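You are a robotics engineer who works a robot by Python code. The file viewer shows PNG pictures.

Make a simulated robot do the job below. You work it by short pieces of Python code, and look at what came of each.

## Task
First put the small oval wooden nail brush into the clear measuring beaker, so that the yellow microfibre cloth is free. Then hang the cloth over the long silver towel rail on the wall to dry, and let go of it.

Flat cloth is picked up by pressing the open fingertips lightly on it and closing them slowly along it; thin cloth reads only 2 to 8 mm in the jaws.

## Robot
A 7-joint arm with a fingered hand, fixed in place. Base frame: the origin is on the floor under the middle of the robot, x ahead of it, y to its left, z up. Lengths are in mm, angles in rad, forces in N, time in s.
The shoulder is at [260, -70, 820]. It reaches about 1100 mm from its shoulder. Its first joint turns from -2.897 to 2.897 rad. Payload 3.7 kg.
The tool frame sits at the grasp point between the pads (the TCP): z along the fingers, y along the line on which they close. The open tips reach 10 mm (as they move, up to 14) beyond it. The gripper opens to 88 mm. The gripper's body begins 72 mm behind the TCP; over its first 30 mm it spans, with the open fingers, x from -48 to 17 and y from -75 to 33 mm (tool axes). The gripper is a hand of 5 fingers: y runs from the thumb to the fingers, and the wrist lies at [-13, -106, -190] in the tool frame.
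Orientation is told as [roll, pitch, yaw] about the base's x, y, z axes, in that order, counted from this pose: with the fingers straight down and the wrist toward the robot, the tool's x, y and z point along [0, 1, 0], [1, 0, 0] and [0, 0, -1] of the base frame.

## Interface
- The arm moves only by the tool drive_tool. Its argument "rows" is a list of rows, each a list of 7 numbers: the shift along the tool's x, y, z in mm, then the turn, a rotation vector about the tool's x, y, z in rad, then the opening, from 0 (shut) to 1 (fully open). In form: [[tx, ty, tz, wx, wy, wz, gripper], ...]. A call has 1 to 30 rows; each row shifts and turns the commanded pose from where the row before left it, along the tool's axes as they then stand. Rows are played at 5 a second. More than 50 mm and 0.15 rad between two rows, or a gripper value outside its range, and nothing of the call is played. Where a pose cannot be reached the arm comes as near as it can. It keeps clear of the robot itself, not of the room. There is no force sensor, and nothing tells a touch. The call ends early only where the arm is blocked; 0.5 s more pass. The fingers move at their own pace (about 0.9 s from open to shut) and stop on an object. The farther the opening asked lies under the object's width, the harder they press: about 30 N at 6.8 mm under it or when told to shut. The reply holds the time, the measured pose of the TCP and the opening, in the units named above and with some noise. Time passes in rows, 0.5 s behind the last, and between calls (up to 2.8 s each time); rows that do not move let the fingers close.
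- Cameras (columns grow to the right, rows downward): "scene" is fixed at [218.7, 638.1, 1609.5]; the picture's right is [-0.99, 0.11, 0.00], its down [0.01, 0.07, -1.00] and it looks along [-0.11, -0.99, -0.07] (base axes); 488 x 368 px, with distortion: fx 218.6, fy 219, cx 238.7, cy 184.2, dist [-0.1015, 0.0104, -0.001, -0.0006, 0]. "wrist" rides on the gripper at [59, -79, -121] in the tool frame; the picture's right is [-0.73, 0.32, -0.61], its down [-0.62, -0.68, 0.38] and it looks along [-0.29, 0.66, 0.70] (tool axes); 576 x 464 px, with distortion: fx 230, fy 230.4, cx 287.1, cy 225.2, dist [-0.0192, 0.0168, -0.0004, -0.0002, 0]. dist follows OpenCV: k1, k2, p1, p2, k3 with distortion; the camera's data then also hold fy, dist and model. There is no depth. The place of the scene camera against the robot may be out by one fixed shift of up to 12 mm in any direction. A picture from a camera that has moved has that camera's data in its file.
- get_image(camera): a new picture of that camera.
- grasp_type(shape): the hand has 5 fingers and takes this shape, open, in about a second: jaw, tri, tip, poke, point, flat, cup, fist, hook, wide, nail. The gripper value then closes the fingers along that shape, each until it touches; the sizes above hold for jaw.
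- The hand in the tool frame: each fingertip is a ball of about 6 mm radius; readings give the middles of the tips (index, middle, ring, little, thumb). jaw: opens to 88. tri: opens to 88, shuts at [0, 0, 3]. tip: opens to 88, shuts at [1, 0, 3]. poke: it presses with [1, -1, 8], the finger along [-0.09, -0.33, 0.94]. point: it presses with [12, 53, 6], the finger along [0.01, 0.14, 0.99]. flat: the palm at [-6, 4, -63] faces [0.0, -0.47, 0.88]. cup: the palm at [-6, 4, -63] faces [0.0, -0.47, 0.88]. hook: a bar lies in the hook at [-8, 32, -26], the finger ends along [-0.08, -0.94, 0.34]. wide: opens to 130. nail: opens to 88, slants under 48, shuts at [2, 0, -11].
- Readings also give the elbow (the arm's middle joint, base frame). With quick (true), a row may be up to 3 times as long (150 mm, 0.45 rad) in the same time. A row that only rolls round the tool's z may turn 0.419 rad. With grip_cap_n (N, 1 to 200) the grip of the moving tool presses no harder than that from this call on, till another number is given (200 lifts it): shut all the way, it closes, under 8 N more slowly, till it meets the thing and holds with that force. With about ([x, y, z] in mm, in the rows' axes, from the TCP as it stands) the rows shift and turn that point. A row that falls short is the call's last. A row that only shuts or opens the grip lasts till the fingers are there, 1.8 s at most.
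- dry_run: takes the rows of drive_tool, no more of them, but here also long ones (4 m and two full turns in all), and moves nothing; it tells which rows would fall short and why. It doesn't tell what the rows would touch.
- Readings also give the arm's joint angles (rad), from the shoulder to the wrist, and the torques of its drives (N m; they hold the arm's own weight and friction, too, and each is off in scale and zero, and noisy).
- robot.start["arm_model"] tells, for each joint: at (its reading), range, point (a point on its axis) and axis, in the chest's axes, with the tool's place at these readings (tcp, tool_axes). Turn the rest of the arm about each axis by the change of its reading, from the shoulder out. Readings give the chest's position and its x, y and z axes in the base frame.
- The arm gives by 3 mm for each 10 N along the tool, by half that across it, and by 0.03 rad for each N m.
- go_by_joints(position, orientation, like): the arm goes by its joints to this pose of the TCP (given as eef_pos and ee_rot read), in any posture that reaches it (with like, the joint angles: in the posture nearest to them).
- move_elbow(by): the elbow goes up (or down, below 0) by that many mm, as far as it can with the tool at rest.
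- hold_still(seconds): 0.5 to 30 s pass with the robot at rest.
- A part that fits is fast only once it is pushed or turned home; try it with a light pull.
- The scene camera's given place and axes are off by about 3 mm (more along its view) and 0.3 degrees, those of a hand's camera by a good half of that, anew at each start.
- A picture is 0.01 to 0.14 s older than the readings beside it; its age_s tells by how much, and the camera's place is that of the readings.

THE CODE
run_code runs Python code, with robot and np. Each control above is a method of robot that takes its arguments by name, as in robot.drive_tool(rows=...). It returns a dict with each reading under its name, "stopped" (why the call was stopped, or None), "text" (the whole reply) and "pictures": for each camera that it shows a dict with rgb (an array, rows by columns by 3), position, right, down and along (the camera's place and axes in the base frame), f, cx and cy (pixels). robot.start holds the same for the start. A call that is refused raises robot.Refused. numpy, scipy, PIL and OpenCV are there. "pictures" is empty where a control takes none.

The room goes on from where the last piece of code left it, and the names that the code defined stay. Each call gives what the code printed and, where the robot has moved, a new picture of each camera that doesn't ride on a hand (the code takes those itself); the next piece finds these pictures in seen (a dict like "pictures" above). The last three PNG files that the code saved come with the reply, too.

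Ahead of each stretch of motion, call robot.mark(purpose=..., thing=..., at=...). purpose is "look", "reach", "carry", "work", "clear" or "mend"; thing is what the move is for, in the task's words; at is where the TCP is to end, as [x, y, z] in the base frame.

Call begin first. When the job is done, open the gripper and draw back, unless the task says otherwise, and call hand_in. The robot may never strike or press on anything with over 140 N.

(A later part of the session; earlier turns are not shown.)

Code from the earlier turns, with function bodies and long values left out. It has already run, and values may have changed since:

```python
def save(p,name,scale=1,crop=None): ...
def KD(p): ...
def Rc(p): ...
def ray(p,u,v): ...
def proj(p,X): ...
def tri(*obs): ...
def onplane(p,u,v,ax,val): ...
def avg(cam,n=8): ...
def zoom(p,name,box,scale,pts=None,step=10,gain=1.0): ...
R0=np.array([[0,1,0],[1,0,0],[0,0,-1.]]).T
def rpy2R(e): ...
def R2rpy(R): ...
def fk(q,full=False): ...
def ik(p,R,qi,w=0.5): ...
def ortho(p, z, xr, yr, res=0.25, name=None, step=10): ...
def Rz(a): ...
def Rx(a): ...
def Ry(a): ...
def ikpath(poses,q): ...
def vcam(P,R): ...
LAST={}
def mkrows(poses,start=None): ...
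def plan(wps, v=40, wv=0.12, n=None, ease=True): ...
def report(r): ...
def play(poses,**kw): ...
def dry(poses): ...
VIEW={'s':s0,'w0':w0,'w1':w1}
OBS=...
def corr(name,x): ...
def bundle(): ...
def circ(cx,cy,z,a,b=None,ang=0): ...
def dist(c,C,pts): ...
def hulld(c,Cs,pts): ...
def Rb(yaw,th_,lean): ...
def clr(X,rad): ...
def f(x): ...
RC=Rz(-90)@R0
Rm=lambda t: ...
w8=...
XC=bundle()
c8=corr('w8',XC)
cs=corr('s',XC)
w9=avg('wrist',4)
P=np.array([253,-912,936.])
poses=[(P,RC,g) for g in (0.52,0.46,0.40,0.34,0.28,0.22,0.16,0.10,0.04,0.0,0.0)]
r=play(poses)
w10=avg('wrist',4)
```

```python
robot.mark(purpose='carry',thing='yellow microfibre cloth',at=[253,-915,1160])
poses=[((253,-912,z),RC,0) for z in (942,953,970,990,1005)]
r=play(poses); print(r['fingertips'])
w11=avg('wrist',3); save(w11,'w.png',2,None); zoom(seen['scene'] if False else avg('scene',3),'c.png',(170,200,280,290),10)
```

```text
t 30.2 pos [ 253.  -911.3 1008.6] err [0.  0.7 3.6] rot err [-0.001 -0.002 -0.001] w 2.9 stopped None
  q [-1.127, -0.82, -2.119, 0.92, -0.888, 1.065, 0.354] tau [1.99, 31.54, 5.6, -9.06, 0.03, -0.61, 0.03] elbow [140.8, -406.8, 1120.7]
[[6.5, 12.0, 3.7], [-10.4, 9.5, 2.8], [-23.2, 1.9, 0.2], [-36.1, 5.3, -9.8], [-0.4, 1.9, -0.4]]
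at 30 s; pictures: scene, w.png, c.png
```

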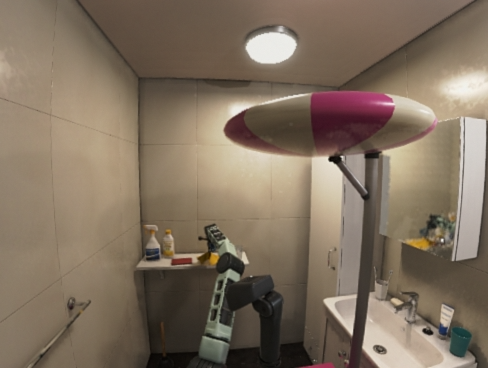

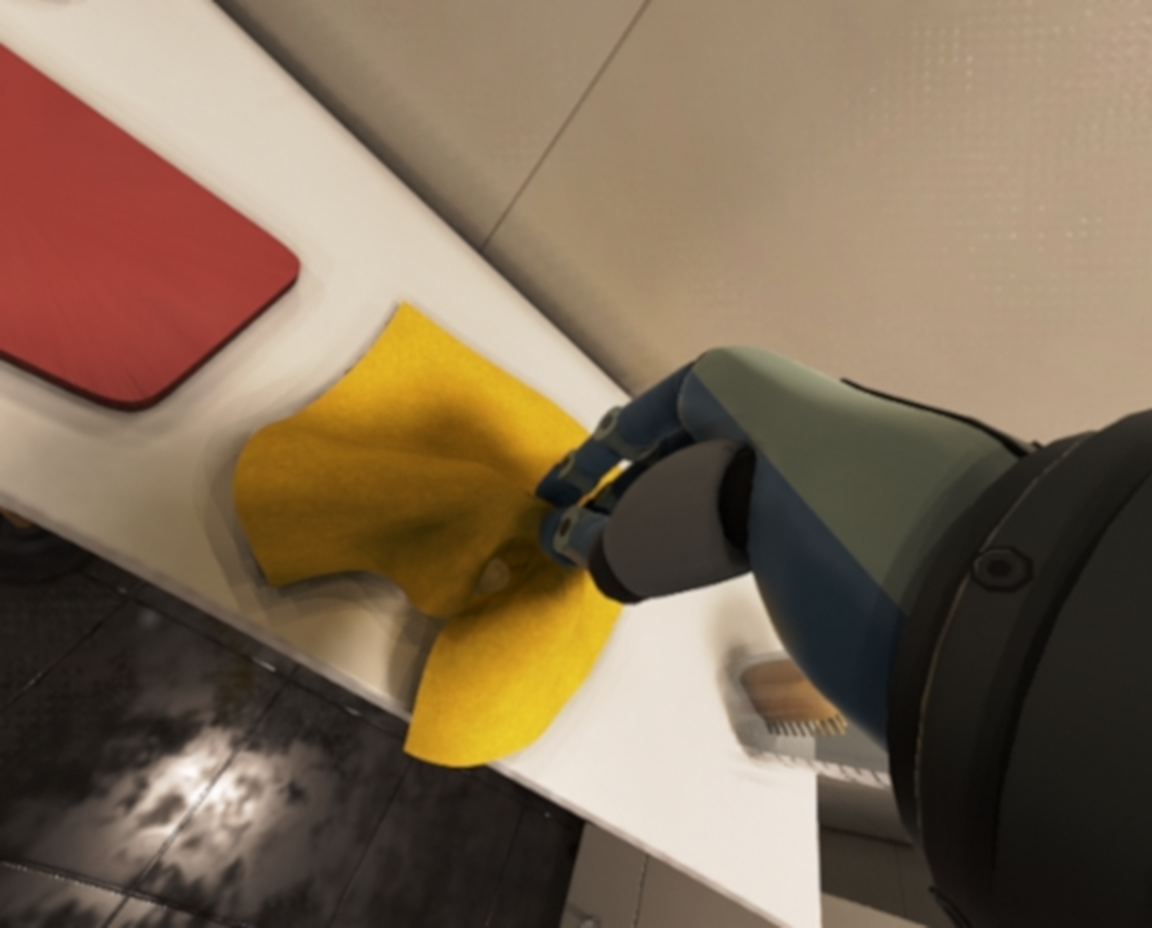

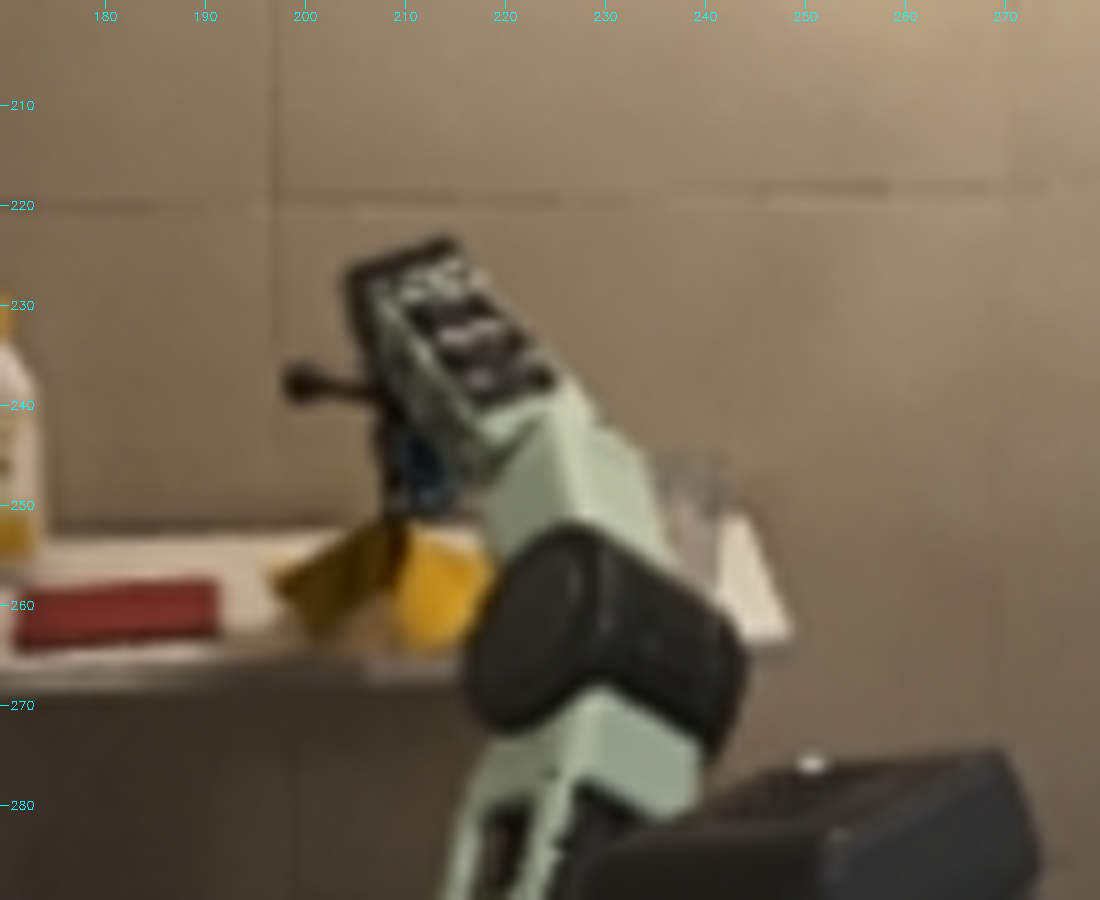

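```python
def Rr(yaw,pitch): return Rz(yaw)@Ry(-pitch)@R0
print(Rr(0,30)[:,2])
PA=np.array([665,-40,1290.]); RA=Rr(0,25)
wps=[((254,-902,1070),Rr(-90,3),0),((275,-840,1145),Rr(-86,9),0),((420,-600,1235),Rr(-62,15),0),((585,-290,1282),Rr(-25,22),0),(PA,RA,0)]
pl=plan(wps,v=44,wv=0.13); print(len(pl))
q=np.array(LAST['joint angles'])
for i,(P,R,g) in enumerate(pl):
    q,e=ik(P,R,q,w=2)
    if i%3==0 or i==len(pl)-1: print(P.round(),q.round(2),round(e,1),fk(q,True)[2][3].round())
for P,R in [((765,-30,1280),Rr(0,30)),((765,-30,1150),Rr(0,30)),((690,-30,1020),Rr(0,45))]:
    q,e=ikpath([(P,R)],q); print(P,q.round(2),round(e,1),fk(q,True)[2][3].round())
r=robot.dry_run(rows=mkrows(pl)[:30]); print(r['text'])
```

```text
[ 0.5    0.    -0.866]
27
[ 253. -911. 1021.] [-1.14 -0.82 -2.12  0.9  -0.89  1.08  0.35] 0.0 [ 143. -408. 1124.]
[ 266. -864. 1125.] [-1.05 -0.67 -2.03  0.95 -0.84  1.06  0.32] 0.0 [ 142. -355. 1173.]
[ 313. -768. 1184.] [-0.8  -0.49 -1.81  1.21 -0.68  0.97  0.25] 0.0 [ 129. -264. 1226.]
[ 383. -661. 1220.] [-0.44 -0.39 -1.4   1.41 -0.54  0.91  0.19] 0.0 [ 124. -182. 1255.]
[ 448. -552. 1245.] [-0.22 -0.46 -0.95  1.56 -0.56  0.93  0.23] 0.0 [  89. -144. 1250.]
[ 512. -441. 1266.] [-0.2  -0.53 -0.69  1.64 -0.55  0.95  0.25] 0.0 [  64. -139. 1240.]
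[ 569. -327. 1280.] [-0.26 -0.55 -0.5   1.7  -0.52  0.94  0.28] 0.0 [  60. -145. 1237.]
[ 615. -209. 1286.] [-0.34 -0.54 -0.35  1.73 -0.47  0.9   0.31] 0.0 [  72. -152. 1241.]
[ 653.  -86. 1290.] [-0.43 -0.48 -0.23  1.73 -0.42  0.85  0.35] 0.0 [ 102. -153. 1253.]
[ 665.  -40. 1290.] [-0.46 -0.44 -0.19  1.72 -0.41  0.82  0.35] 0.0 [ 117. -151. 1259.]
(765, -30, 1280) [-0.47 -0.28 -0.26  1.67 -0.4   0.61  0.36] 0.0 [ 186. -121. 1280.]
(765, -30, 1150) [-0.3  -0.3  -0.16  2.01 -0.56  0.3   0.56] 0.0 [ 168. -107. 1278.]
(690, -30, 1020) [ 0.59 -0.5   0.49  2.55 -0.4  -0.46  0.57] 0.0 [ 112.   51. 1248.]
every row is in reach
fingertips at the last pose, as now bent (base frame): [[679.0, -34.0, 1292.0], [676.0, -51.0, 1292.0], [670.0, -63.0, 1291.0], [667.0, -76.0, 1302.0], [668.0, -40.0, 1293.0]]
at 30 s; pictures: scene
```

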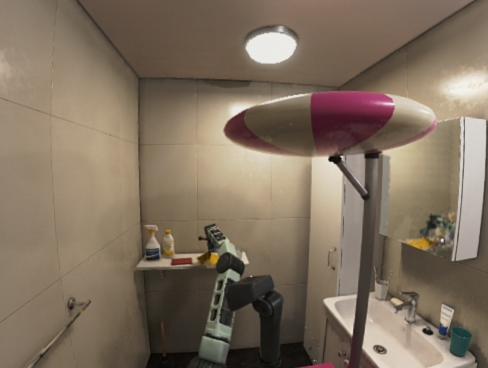

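```python
robot.mark(purpose='carry',thing='yellow microfibre cloth to the long silver towel rail',at=PA.tolist())
r=play(pl); print(r['fingertips'])
w12=avg('wrist',4); s12=avg('scene',4); save(w12,'w.png',2,None); zoom(s12,'c.png',(20,200,180,368),6)
```

```text
t 36.1 pos [ 665.2  -39.9 1291.9] err [0.2 0.1 1.9] rot err [-0.005 -0.001 -0.003] w 0.5 stopped None
  q [-0.382, -0.436, -0.147, 1.709, -0.351, 0.812, 0.305] tau [1.48, -0.71, 0.45, -11.32, 0.09, -0.85, -0.01] elbow [112.7, -134.6, 1258.3]
[[6.5, 13.7, 4.9], [-9.5, 7.7, 2.7], [-23.2, 1.4, 2.0], [-35.3, 4.1, -10.0], [2.4, 4.0, -1.2]]
at 36 s; pictures: scene, w.png, c.png
```

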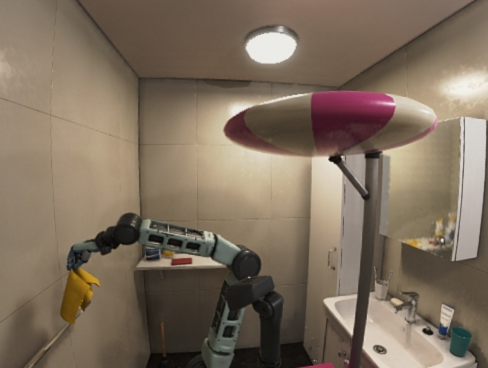

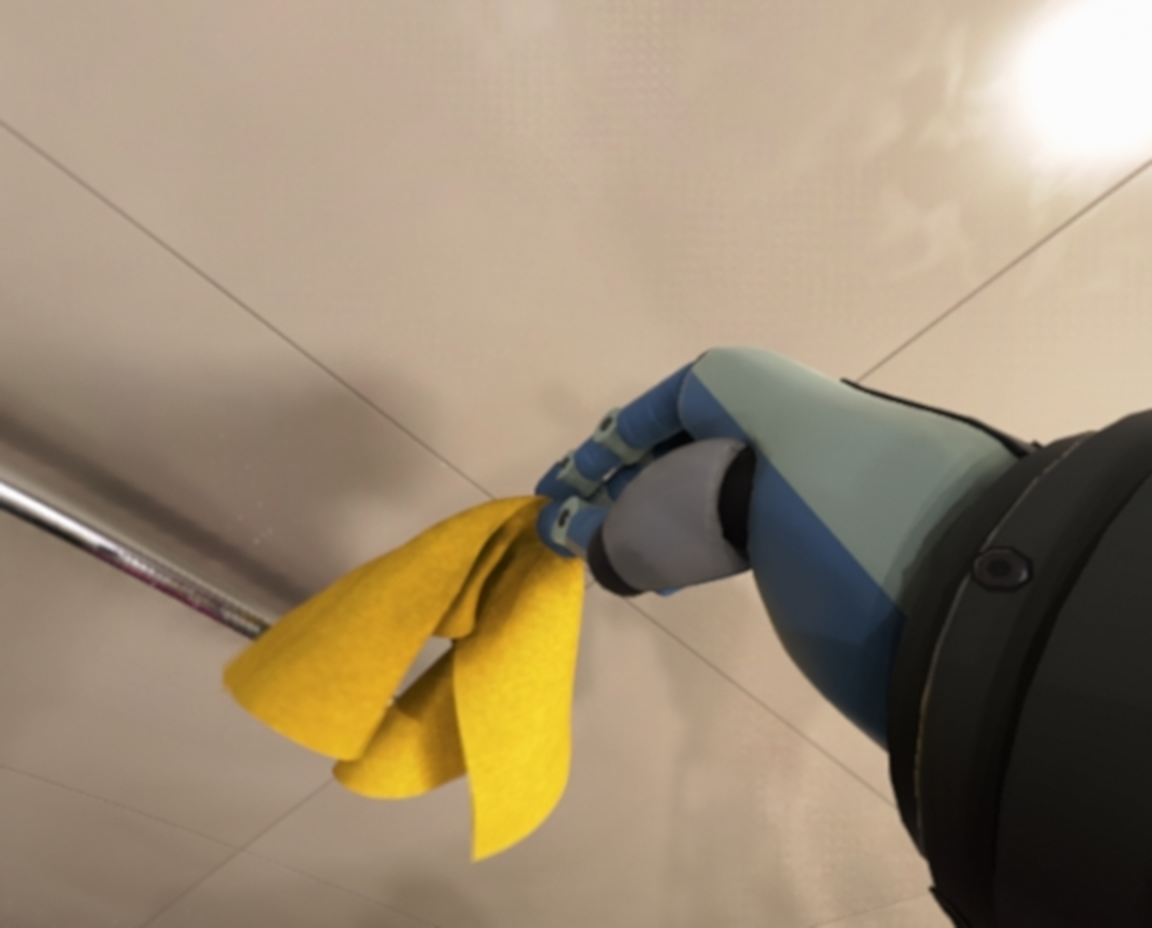

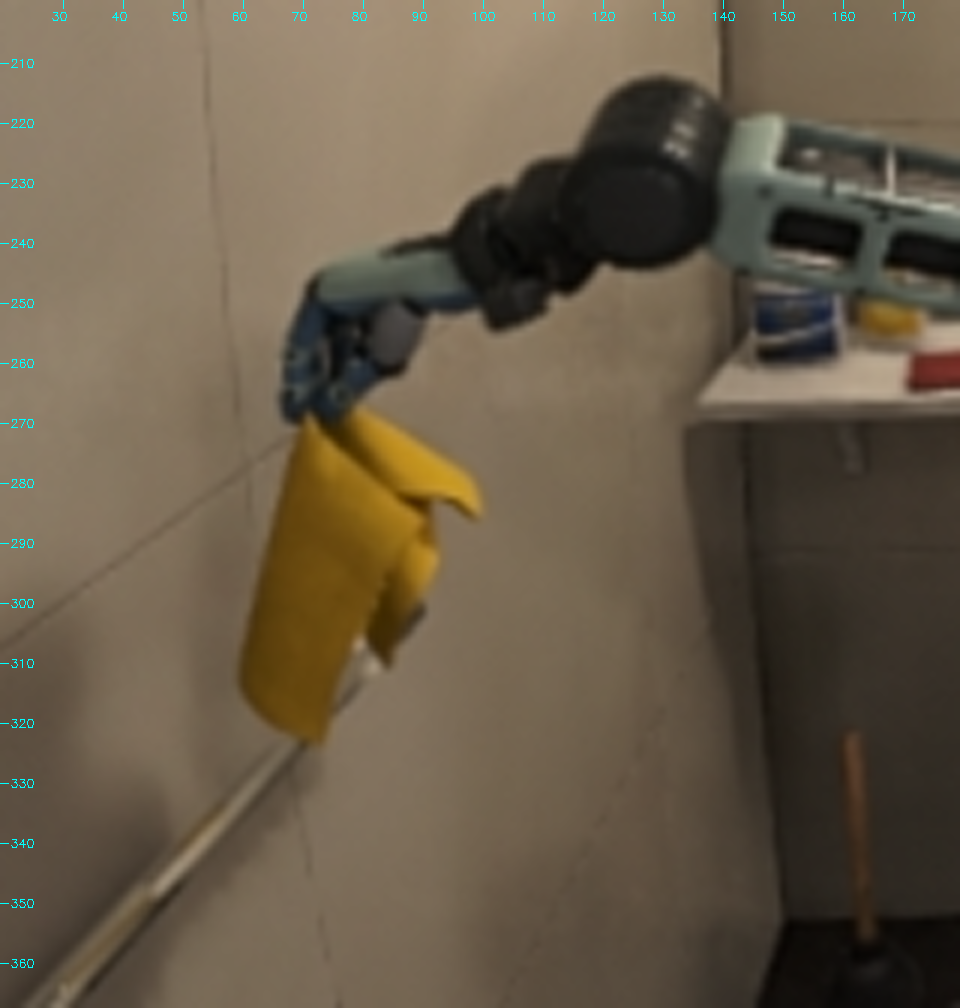

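```python
VIEW['w12']=w12; c12=corr('w12',XC)
def plane_of(c,a,b):
    o,d1=ray(c,*a);_,d2=ray(c,*b);n=np.cross(d1,d2);n/=np.linalg.norm(n);return o,n
zoom(w12,'a.png',(0,200,300,464),4,step=20)
for nm,a,b in [('wing-',(99.5,285.5),(237,430)),('wing+',(89.5,286.5),(177,380)),('bot+',(73,323.5),(112,342)),('bot-',(84,310.5),(166,385))]:
    print(nm,tri((cs,*a),(c12,*b)))
o,n=plane_of(c12,(0,245.5),(130,315))
for uv in [(70,322.3),(55,337.7),(42,351.2),(30,364.3)]:
    oo,d=ray(cs,*uv); print(oo+d*((o-oo)@n)/(d@n))
# wall: tile line in both
o,n=plane_of(c12,(0,61),(245,248))
for uv in [(20,307.5),(40,293),(60,278)]:
    oo,d=ray(cs,*uv); print('wall',oo+d*((o-oo)@n)/(d@n))
print(onplane(c12,0,245.5,2,1072),onplane(c12,130,315,2,1072),onplane(c12,0,61,2,1201),onplane(c12,245,248,2,1201))
```

```text
wing- (array([ 610.737,  -80.49 , 1210.433]), [1.6, 1.6])
wing+ (array([ 608.316,  -21.452, 1238.778]), [0.8, 0.8])
bot+ (array([ 664.814,    7.729, 1127.875]), [3.1, 3.1])
bot- (array([ 653.86 ,  -47.957, 1136.355]), [0.9, 0.9])
[ 737.807  -84.858 1061.971]
[ 731.816    7.37  1071.337]
[ 728.106   73.547 1077.142]
[ 728.303  123.266 1076.869]
wall [ 760.328   82.367 1224.918]
wall [ 751.927   10.991 1230.34 ]
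wall [ 781.865 -128.057 1211.222]
[ 731.449  147.055 1072.   ] [ 731.389    8.931 1072.   ] [ 797.512  242.842 1201.   ] [ 797.747  -47.06  1201.   ]
at 36 s; pictures: a.png
```

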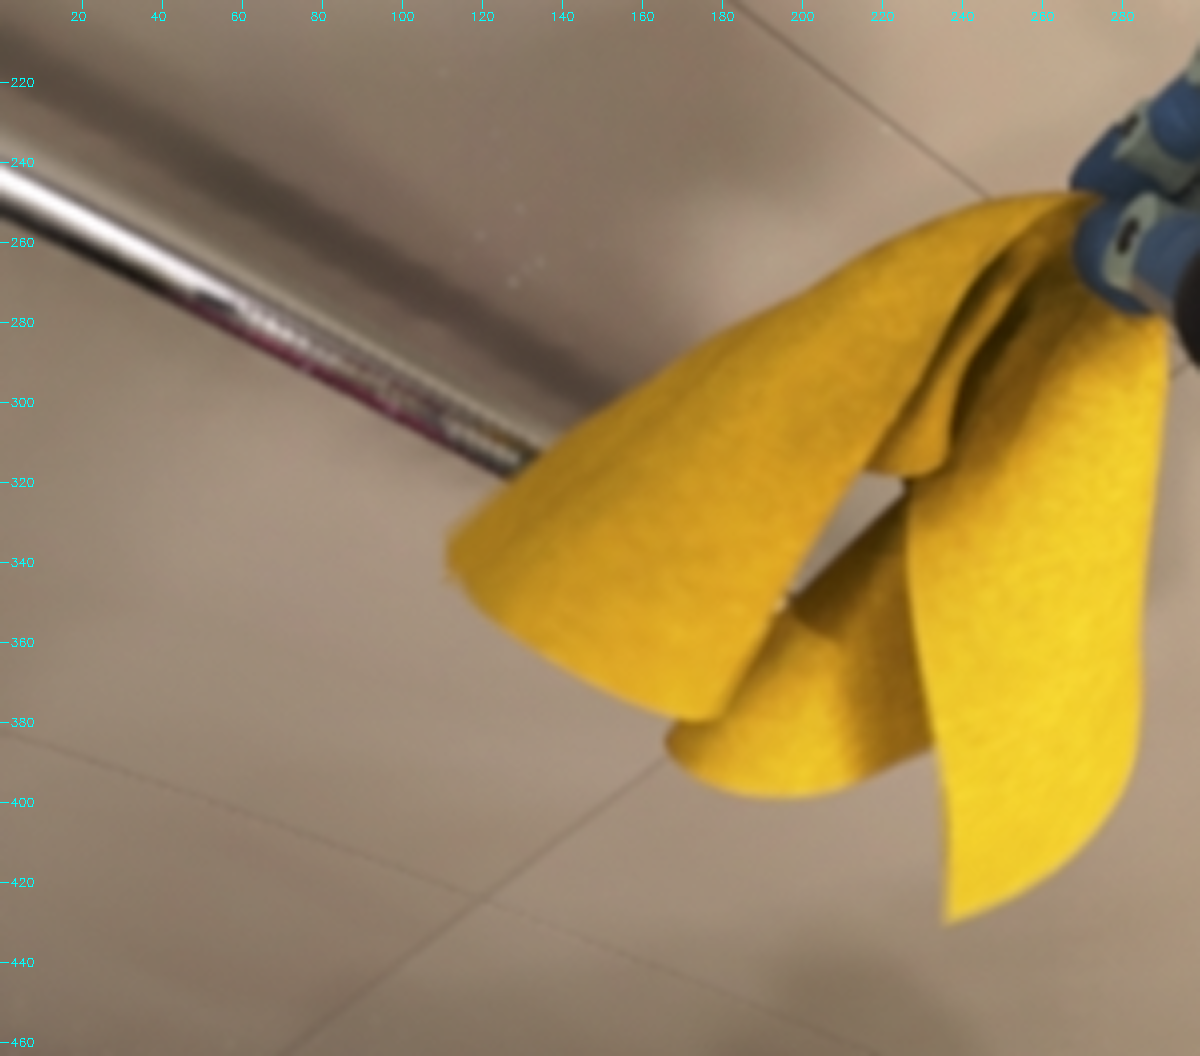

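```python
robot.mark(purpose='carry',thing='yellow microfibre cloth over the long silver towel rail',at=[764,-30,1195])
pl=plan([((735,-33,1284),Rr(0,30),0),((763,-30,1262),Rr(0,33),0),((764,-30,1195),Rr(0,33),0)],v=22)
print(len(pl))
r=play(pl); print(r['fingertips'])
w13=avg('wrist',3); s13=avg('scene',3); save(w13,'w.png',2,None); zoom(s13,'c.png',(10,230,150,368),7)
```

```text
10
t 38.6 pos [ 765.8  -29.9 1197.3] err [1.8 0.1 2.3] rot err [ 0.002 -0.    -0.004] w 0.4 stopped None
  q [-0.236, -0.309, -0.098, 1.925, -0.463, 0.335, 0.464] tau [1.5, -5.48, -0.06, -12.71, 0.21, -0.73, -0.06] elbow [158.0, -97.4, 1274.7]
[[6.5, 13.7, 4.9], [-9.5, 7.7, 2.7], [-23.2, 1.4, 2.0], [-35.3, 4.1, -10.0], [2.9, 4.7, -1.6]]
at 39 s; pictures: scene, w.png, c.png
```

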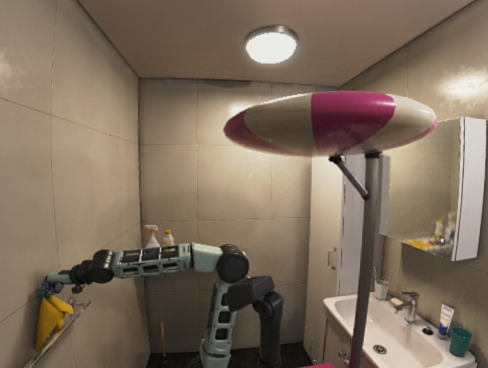

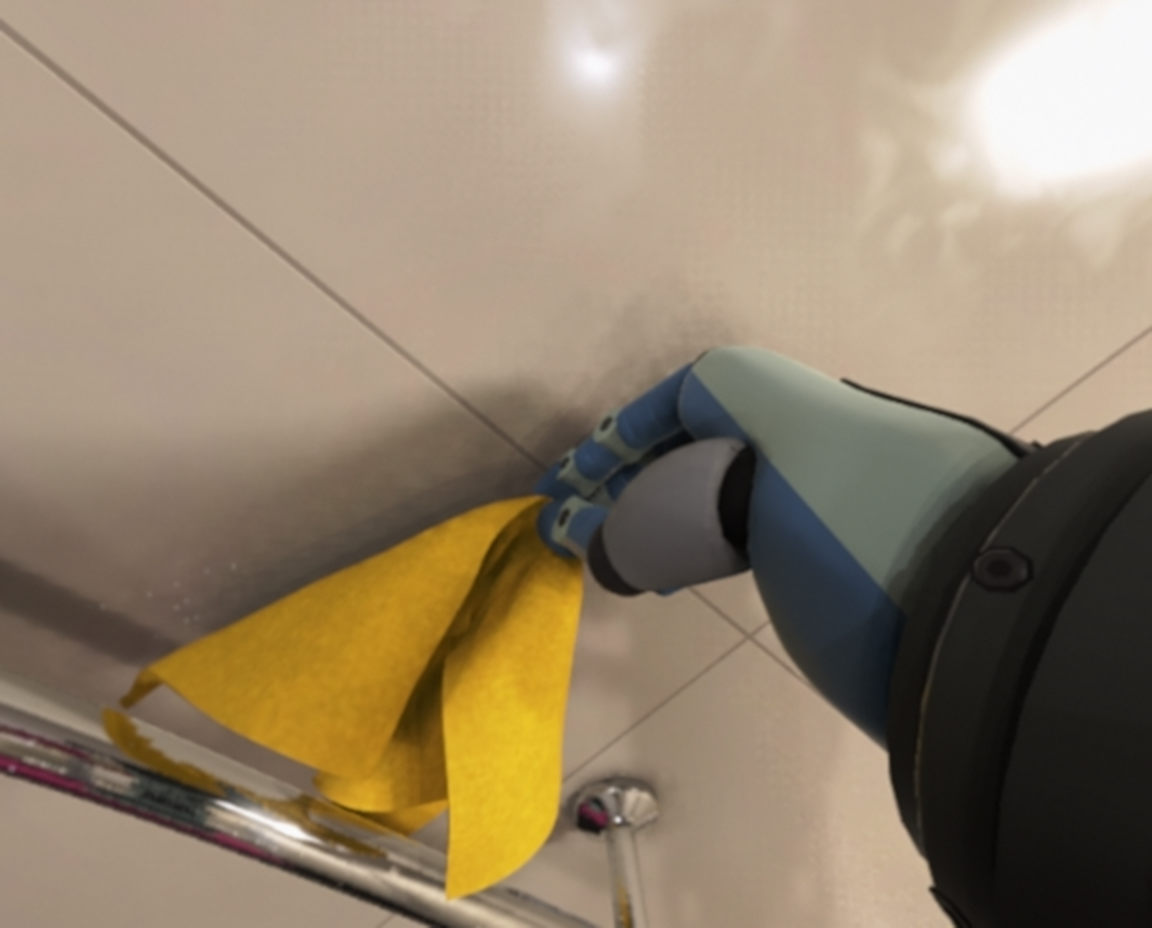

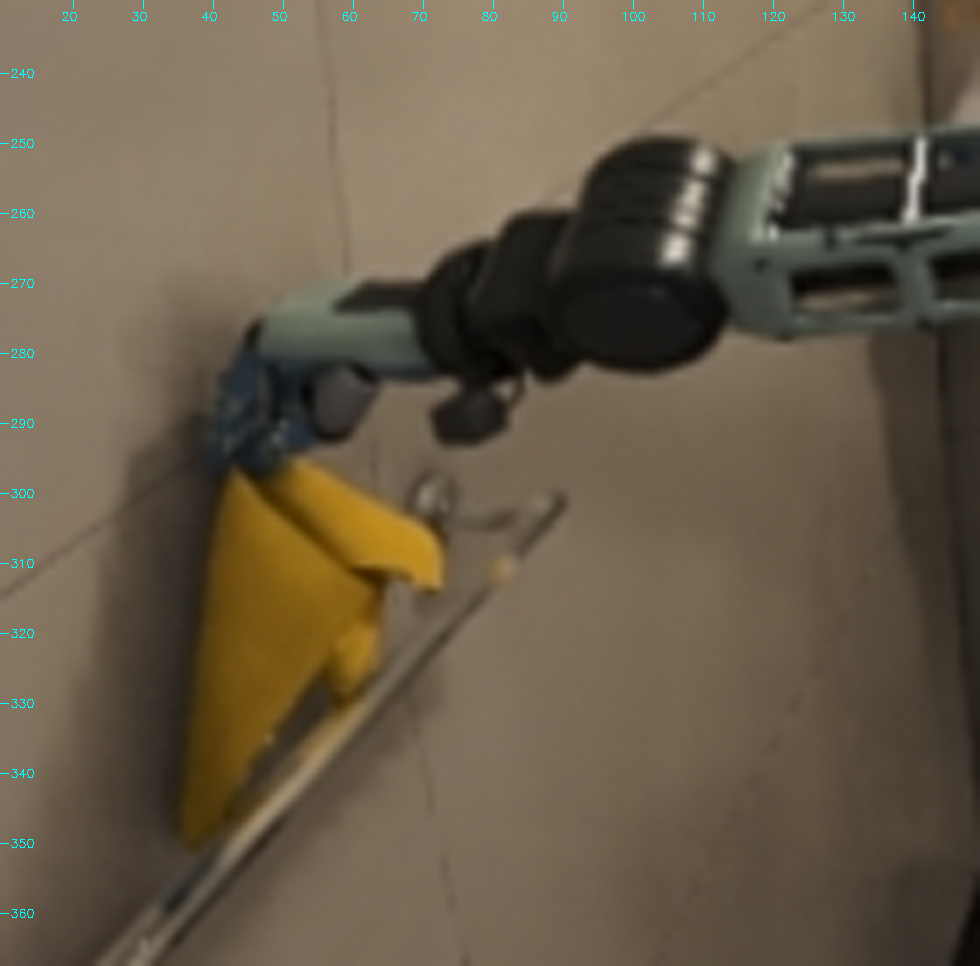

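```python
VIEW['w13']=w13; c13=corr('w13',XC)
for nm,a,b in [('wing-',(72,313.5),(224,449)),('wing+',(63.5,311),(187,386)),('bot+',(37,351),(61,352)),('bulge-',(58,330),(165,398))]:
    print(nm,tri((cs,*a),(c13,*b)))
o,n=plane_of(c13,(0,363),(240,458))
for uv in [(55,337.7),(42,351.2)]:
    oo,d=ray(cs,*uv); print(oo+d*((o-oo)@n)/(d@n))
print(tri((cs,71,303),(c13,308,404)))
```

```text
wing- (array([ 706.259,  -57.613, 1116.883]), [0.6, 0.6])
wing+ (array([ 697.789,   -8.151, 1159.276]), [0.1, 0.1])
bot+ (array([ 766.445,   43.376, 1047.122]), [5.6, 5.6])
bulge- (array([ 746.866,  -31.986, 1069.465]), [0.6, 0.6])
[ 729.298   10.441 1073.918]
[ 727.276   74.46  1077.989]
(array([ 788.176, -177.014, 1080.534]), [0.9, 0.9])
at 39 s; pictures: none, as the robot has not moved
```

```python
robot.mark(purpose='work',thing='yellow microfibre cloth over the long silver towel rail',at=[728,-30,1112])
pl=plan([((763,-30,1150),Rr(0,33),0),((752,-30,1122),Rr(0,30),0),((728,-30,1110),Rr(0,25),0)],v=15)
print(len(pl))
r=play(pl); print(r['fingertips'])
w14=avg('wrist',3); s14=avg('scene',3); save(w14,'w.png',2,None); zoom(s14,'c.png',(10,260,130,368),8)
```

```text
9
t 41.0 pos [ 728.6  -28.  1113.2] err [0.6 2.  3.2] rot err [ 0.004  0.003 -0.002] w 0.5 stopped None
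  q [-0.237, -0.353, -0.098, 2.098, -0.442, 0.347, 0.461] tau [1.51, -4.49, 0.12, -12.04, 0.25, -0.81, -0.06] elbow [141.1, -103.5, 1272.9]
[[6.5, 13.7, 4.9], [-9.5, 7.7, 2.7], [-23.2, 1.4, 2.0], [-35.3, 4.1, -10.0], [2.9, 4.1, -1.7]]
at 41 s; pictures: scene, w.png, c.png
```

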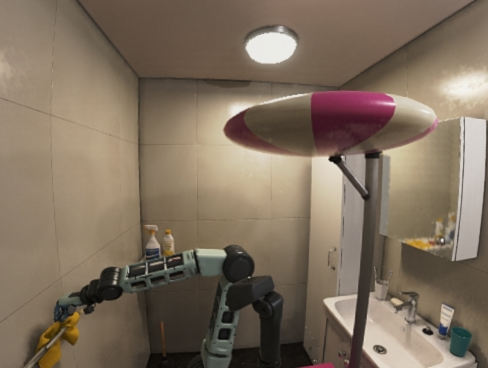

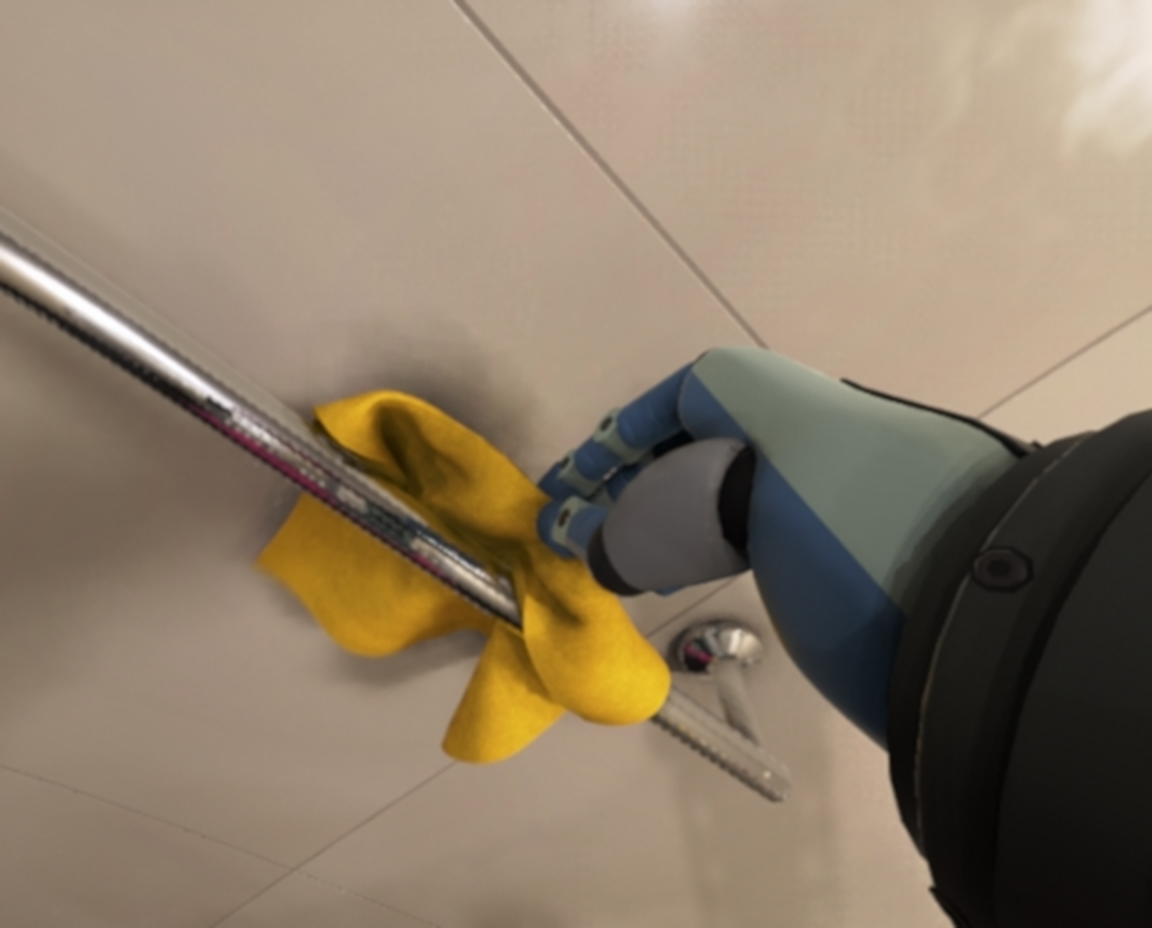

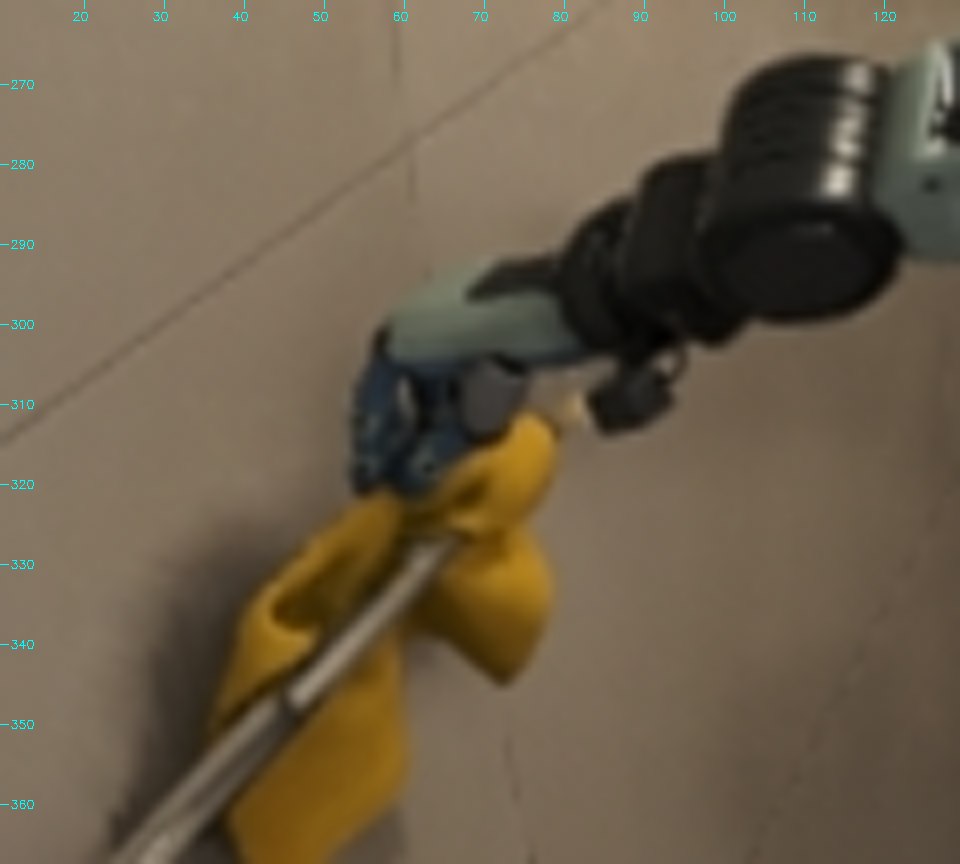

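```python
robot.mark(purpose='work',thing='yellow microfibre cloth over the long silver towel rail',at=[662,-30,1078])
pl=plan([((690,-30,1100),Rr(0,22),0),((662,-30,1076),Rr(0,20),0)],v=14)
print(len(pl))
r=play(pl); print(r['fingertips'])
w15=avg('wrist',3); s15=avg('scene',3); save(w15,'w.png',2,None); zoom(s15,'c.png',(10,260,130,368),8)
```

```text
8
t 43.0 pos [ 664.2  -30.4 1077.4] err [ 2.2 -0.4  1.4] rot err [ 0.001  0.001 -0.008] w 0.5 stopped None
  q [-0.264, -0.473, -0.089, 2.224, -0.442, 0.433, 0.476] tau [1.91, -0.6, 0.28, -12.47, 0.17, -0.58, -0.07] elbow [91.5, -118.2, 1253.4]
[[6.5, 13.7, 4.9], [-9.5, 7.7, 2.7], [-23.2, 1.4, 2.0], [-35.3, 4.1, -10.0], [2.9, 4.1, -1.7]]
at 43 s; pictures: scene, w.png, c.png
```

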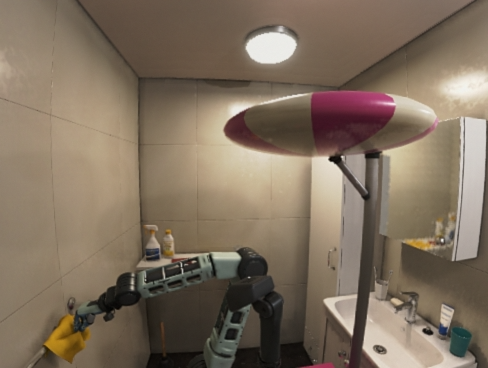

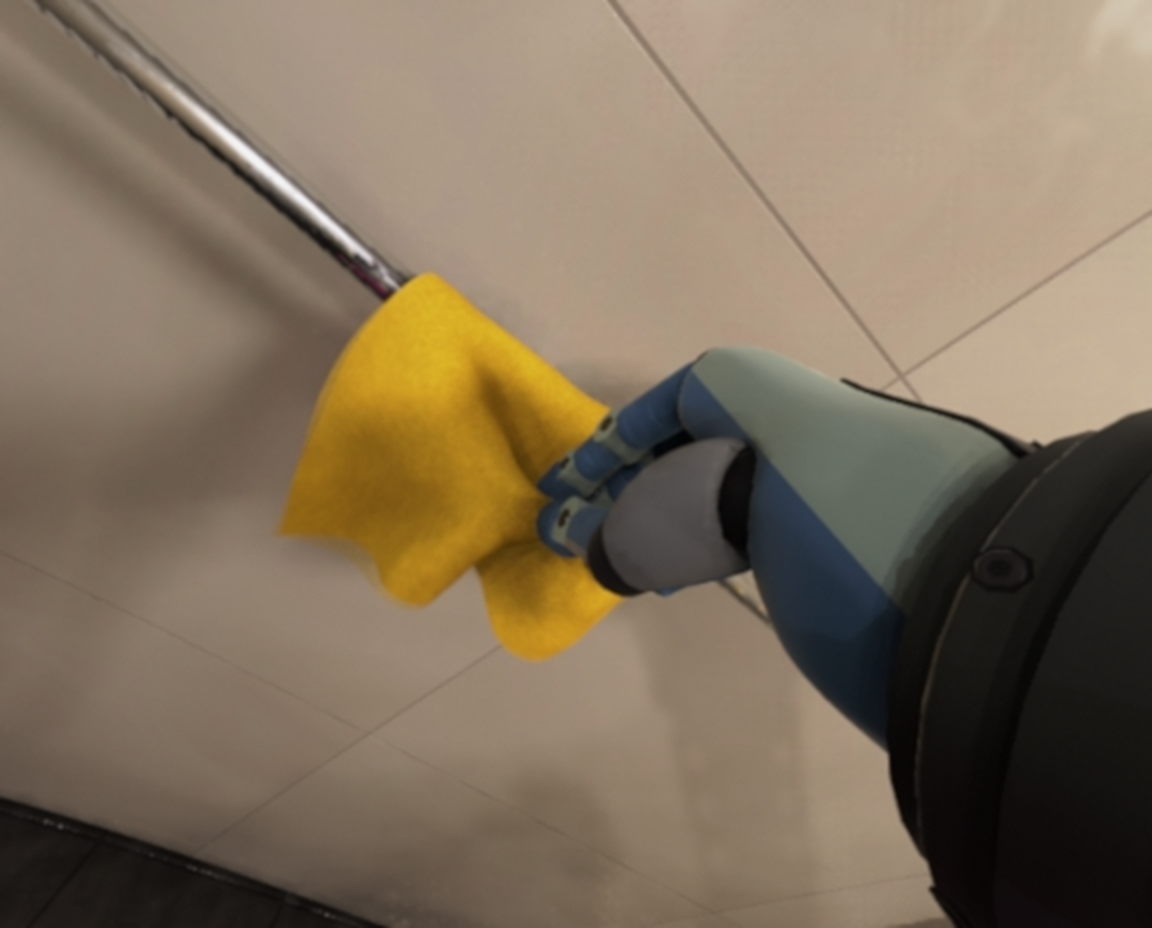

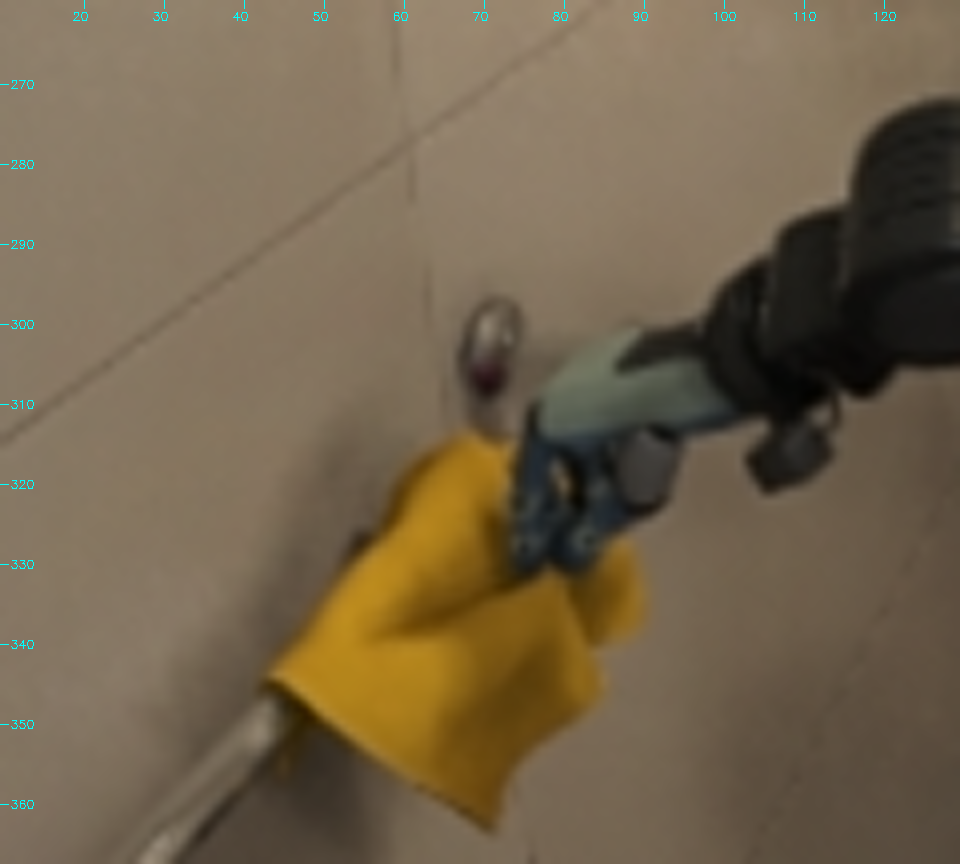

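```python
VIEW['w15']=w15; c15=corr('w15',XC)
for nm,a,b in [('front corner +y',(71.3,363.5),(140,267)),('rail crossing',(44,344.5),(213,138)),('front edge bulge',(84.5,346),(207,302)),('-y bulge',(88,338),(266,329))]:
    print(nm,tri((cs,*a),(c15,*b)))
for y in (20,40,60,80): print(y,onplane(cs,45,356,1,y))
s15=avg('scene',8); w15=avg('wrist',8)
zoom(s15,'c.png',(30,305,100,368),14,gain=1.6); zoom(w15,'a.png',(120,120,330,345),5,gain=1.3)
```

```text
front corner +y (array([ 668.096,   37.273, 1000.661]), [3.8, 3.8])
rail crossing (array([ 730.252,   58.305, 1086.114]), [1.4, 1.4])
front edge bulge (array([ 648.36 ,  -10.543, 1028.616]), [0.5, 0.5])
-y bulge (array([ 674.327,  -76.587, 1005.345]), [0.2, 0.2])
20 [ 770.109   20.    1009.309]
40 [ 752.139   40.    1028.471]
60 [ 734.169   60.    1047.632]
80 [ 716.199   80.    1066.793]
at 44 s; pictures: c.png, a.png
```

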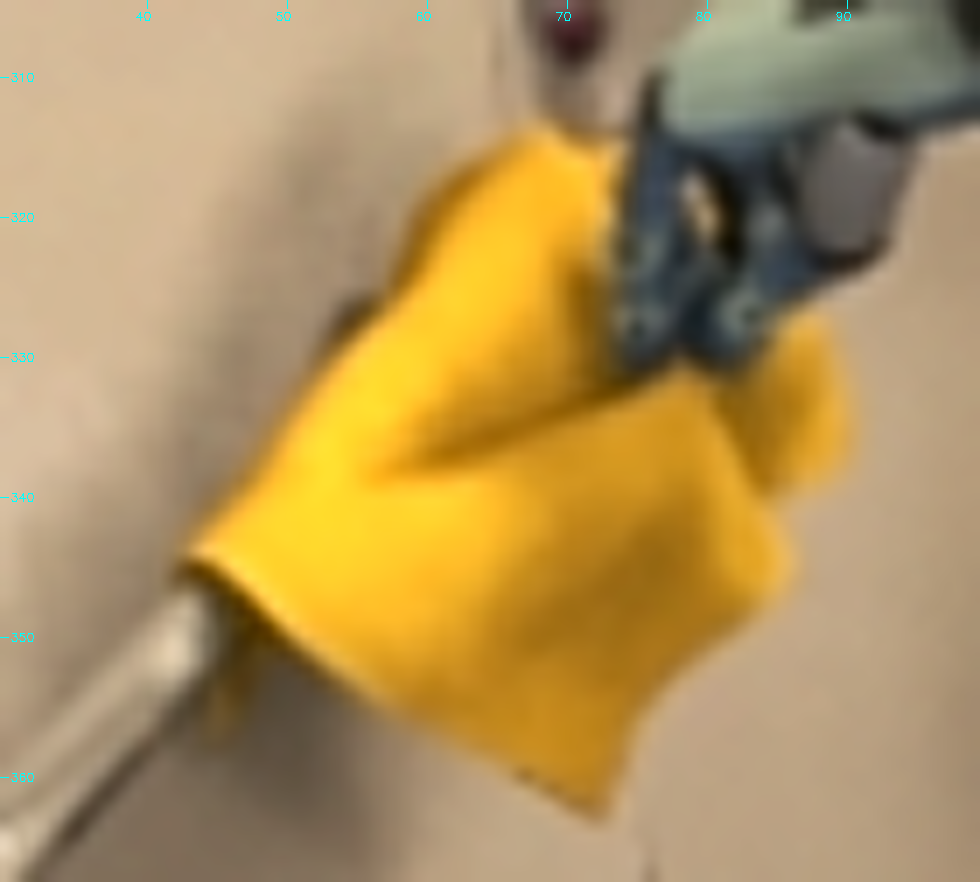

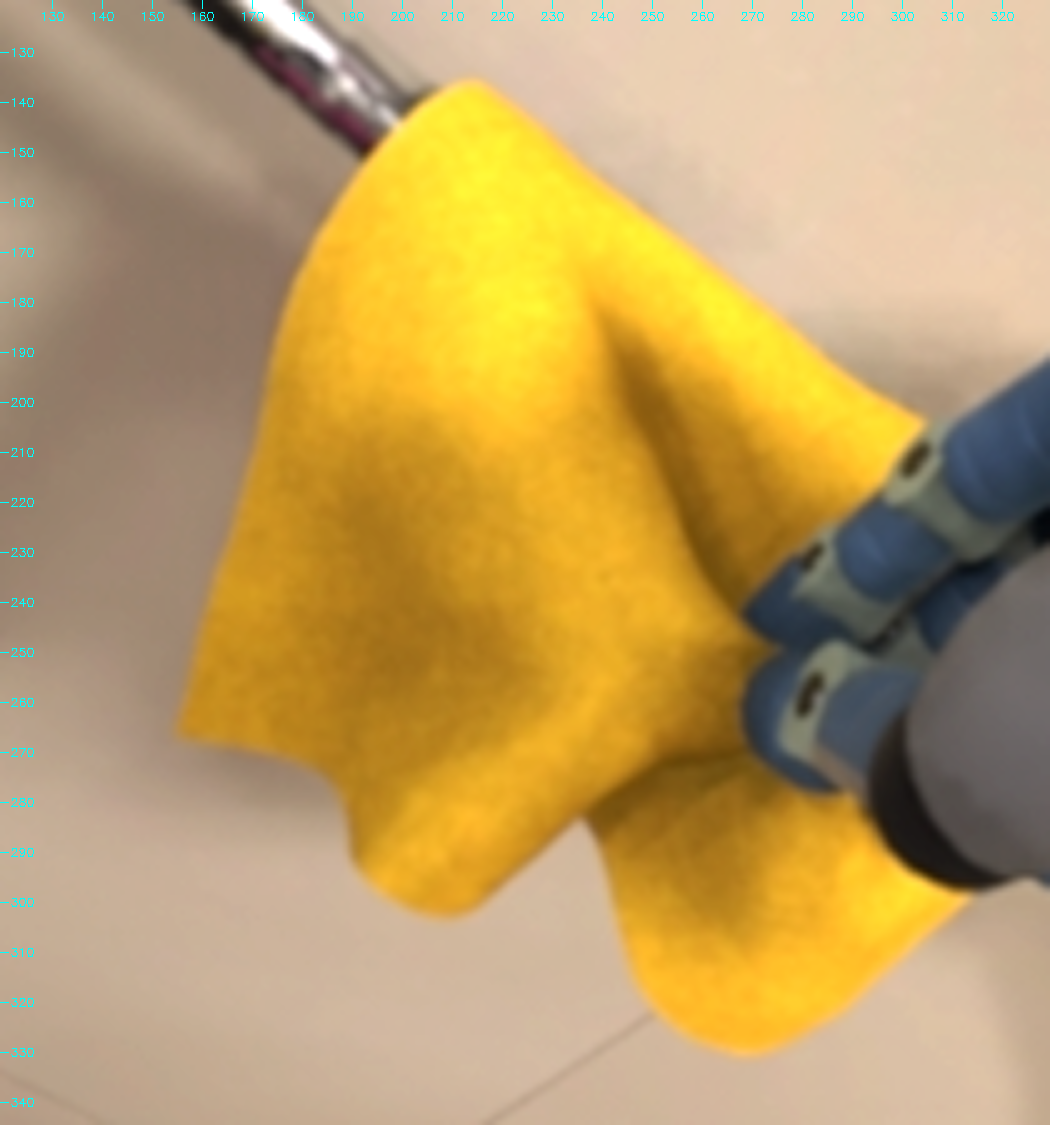

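```python
robot.mark(purpose='work',thing='yellow microfibre cloth over the long silver towel rail',at=[680,-30,1046])
pl=plan([((668,-30,1060),Rr(0,25),0),((679,-30,1044),Rr(0,30),0)],v=12)
rr=robot.dry_run(rows=mkrows(pl)); print(rr['text'])
r=play(pl); print(r['fingertips'])
w16=avg('wrist',3); s16=avg('scene',3); save(w16,'w.png',2,None); zoom(s16,'c.png',(10,280,130,368),8,gain=1.4)
```

```text
every row is in reach
fingertips at the last pose, as now bent (base frame): [[694.0, -24.0, 1047.0], [688.0, -39.0, 1046.0], [682.0, -53.0, 1045.0], [679.0, -66.0, 1056.0], [683.0, -27.0, 1049.0]]
t 45.7 pos [ 679.7  -28.8 1045.5] err [0.7 1.2 1.5] rot err [ 0.     0.005 -0.004] w 0.5 stopped None
  q [0.028, -0.463, 0.099, 2.368, -0.552, 0.082, 0.618] tau [2.2, -0.65, -0.33, -11.86, 0.17, -0.77, 0.0] elbow [88.1, -64.3, 1254.9]
[[6.5, 13.7, 4.9], [-9.5, 7.7, 2.7], [-23.2, 1.4, 2.0], [-35.3, 4.1, -10.0], [2.4, 5.3, -1.7]]
at 46 s; pictures: scene, w.png, c.png
```

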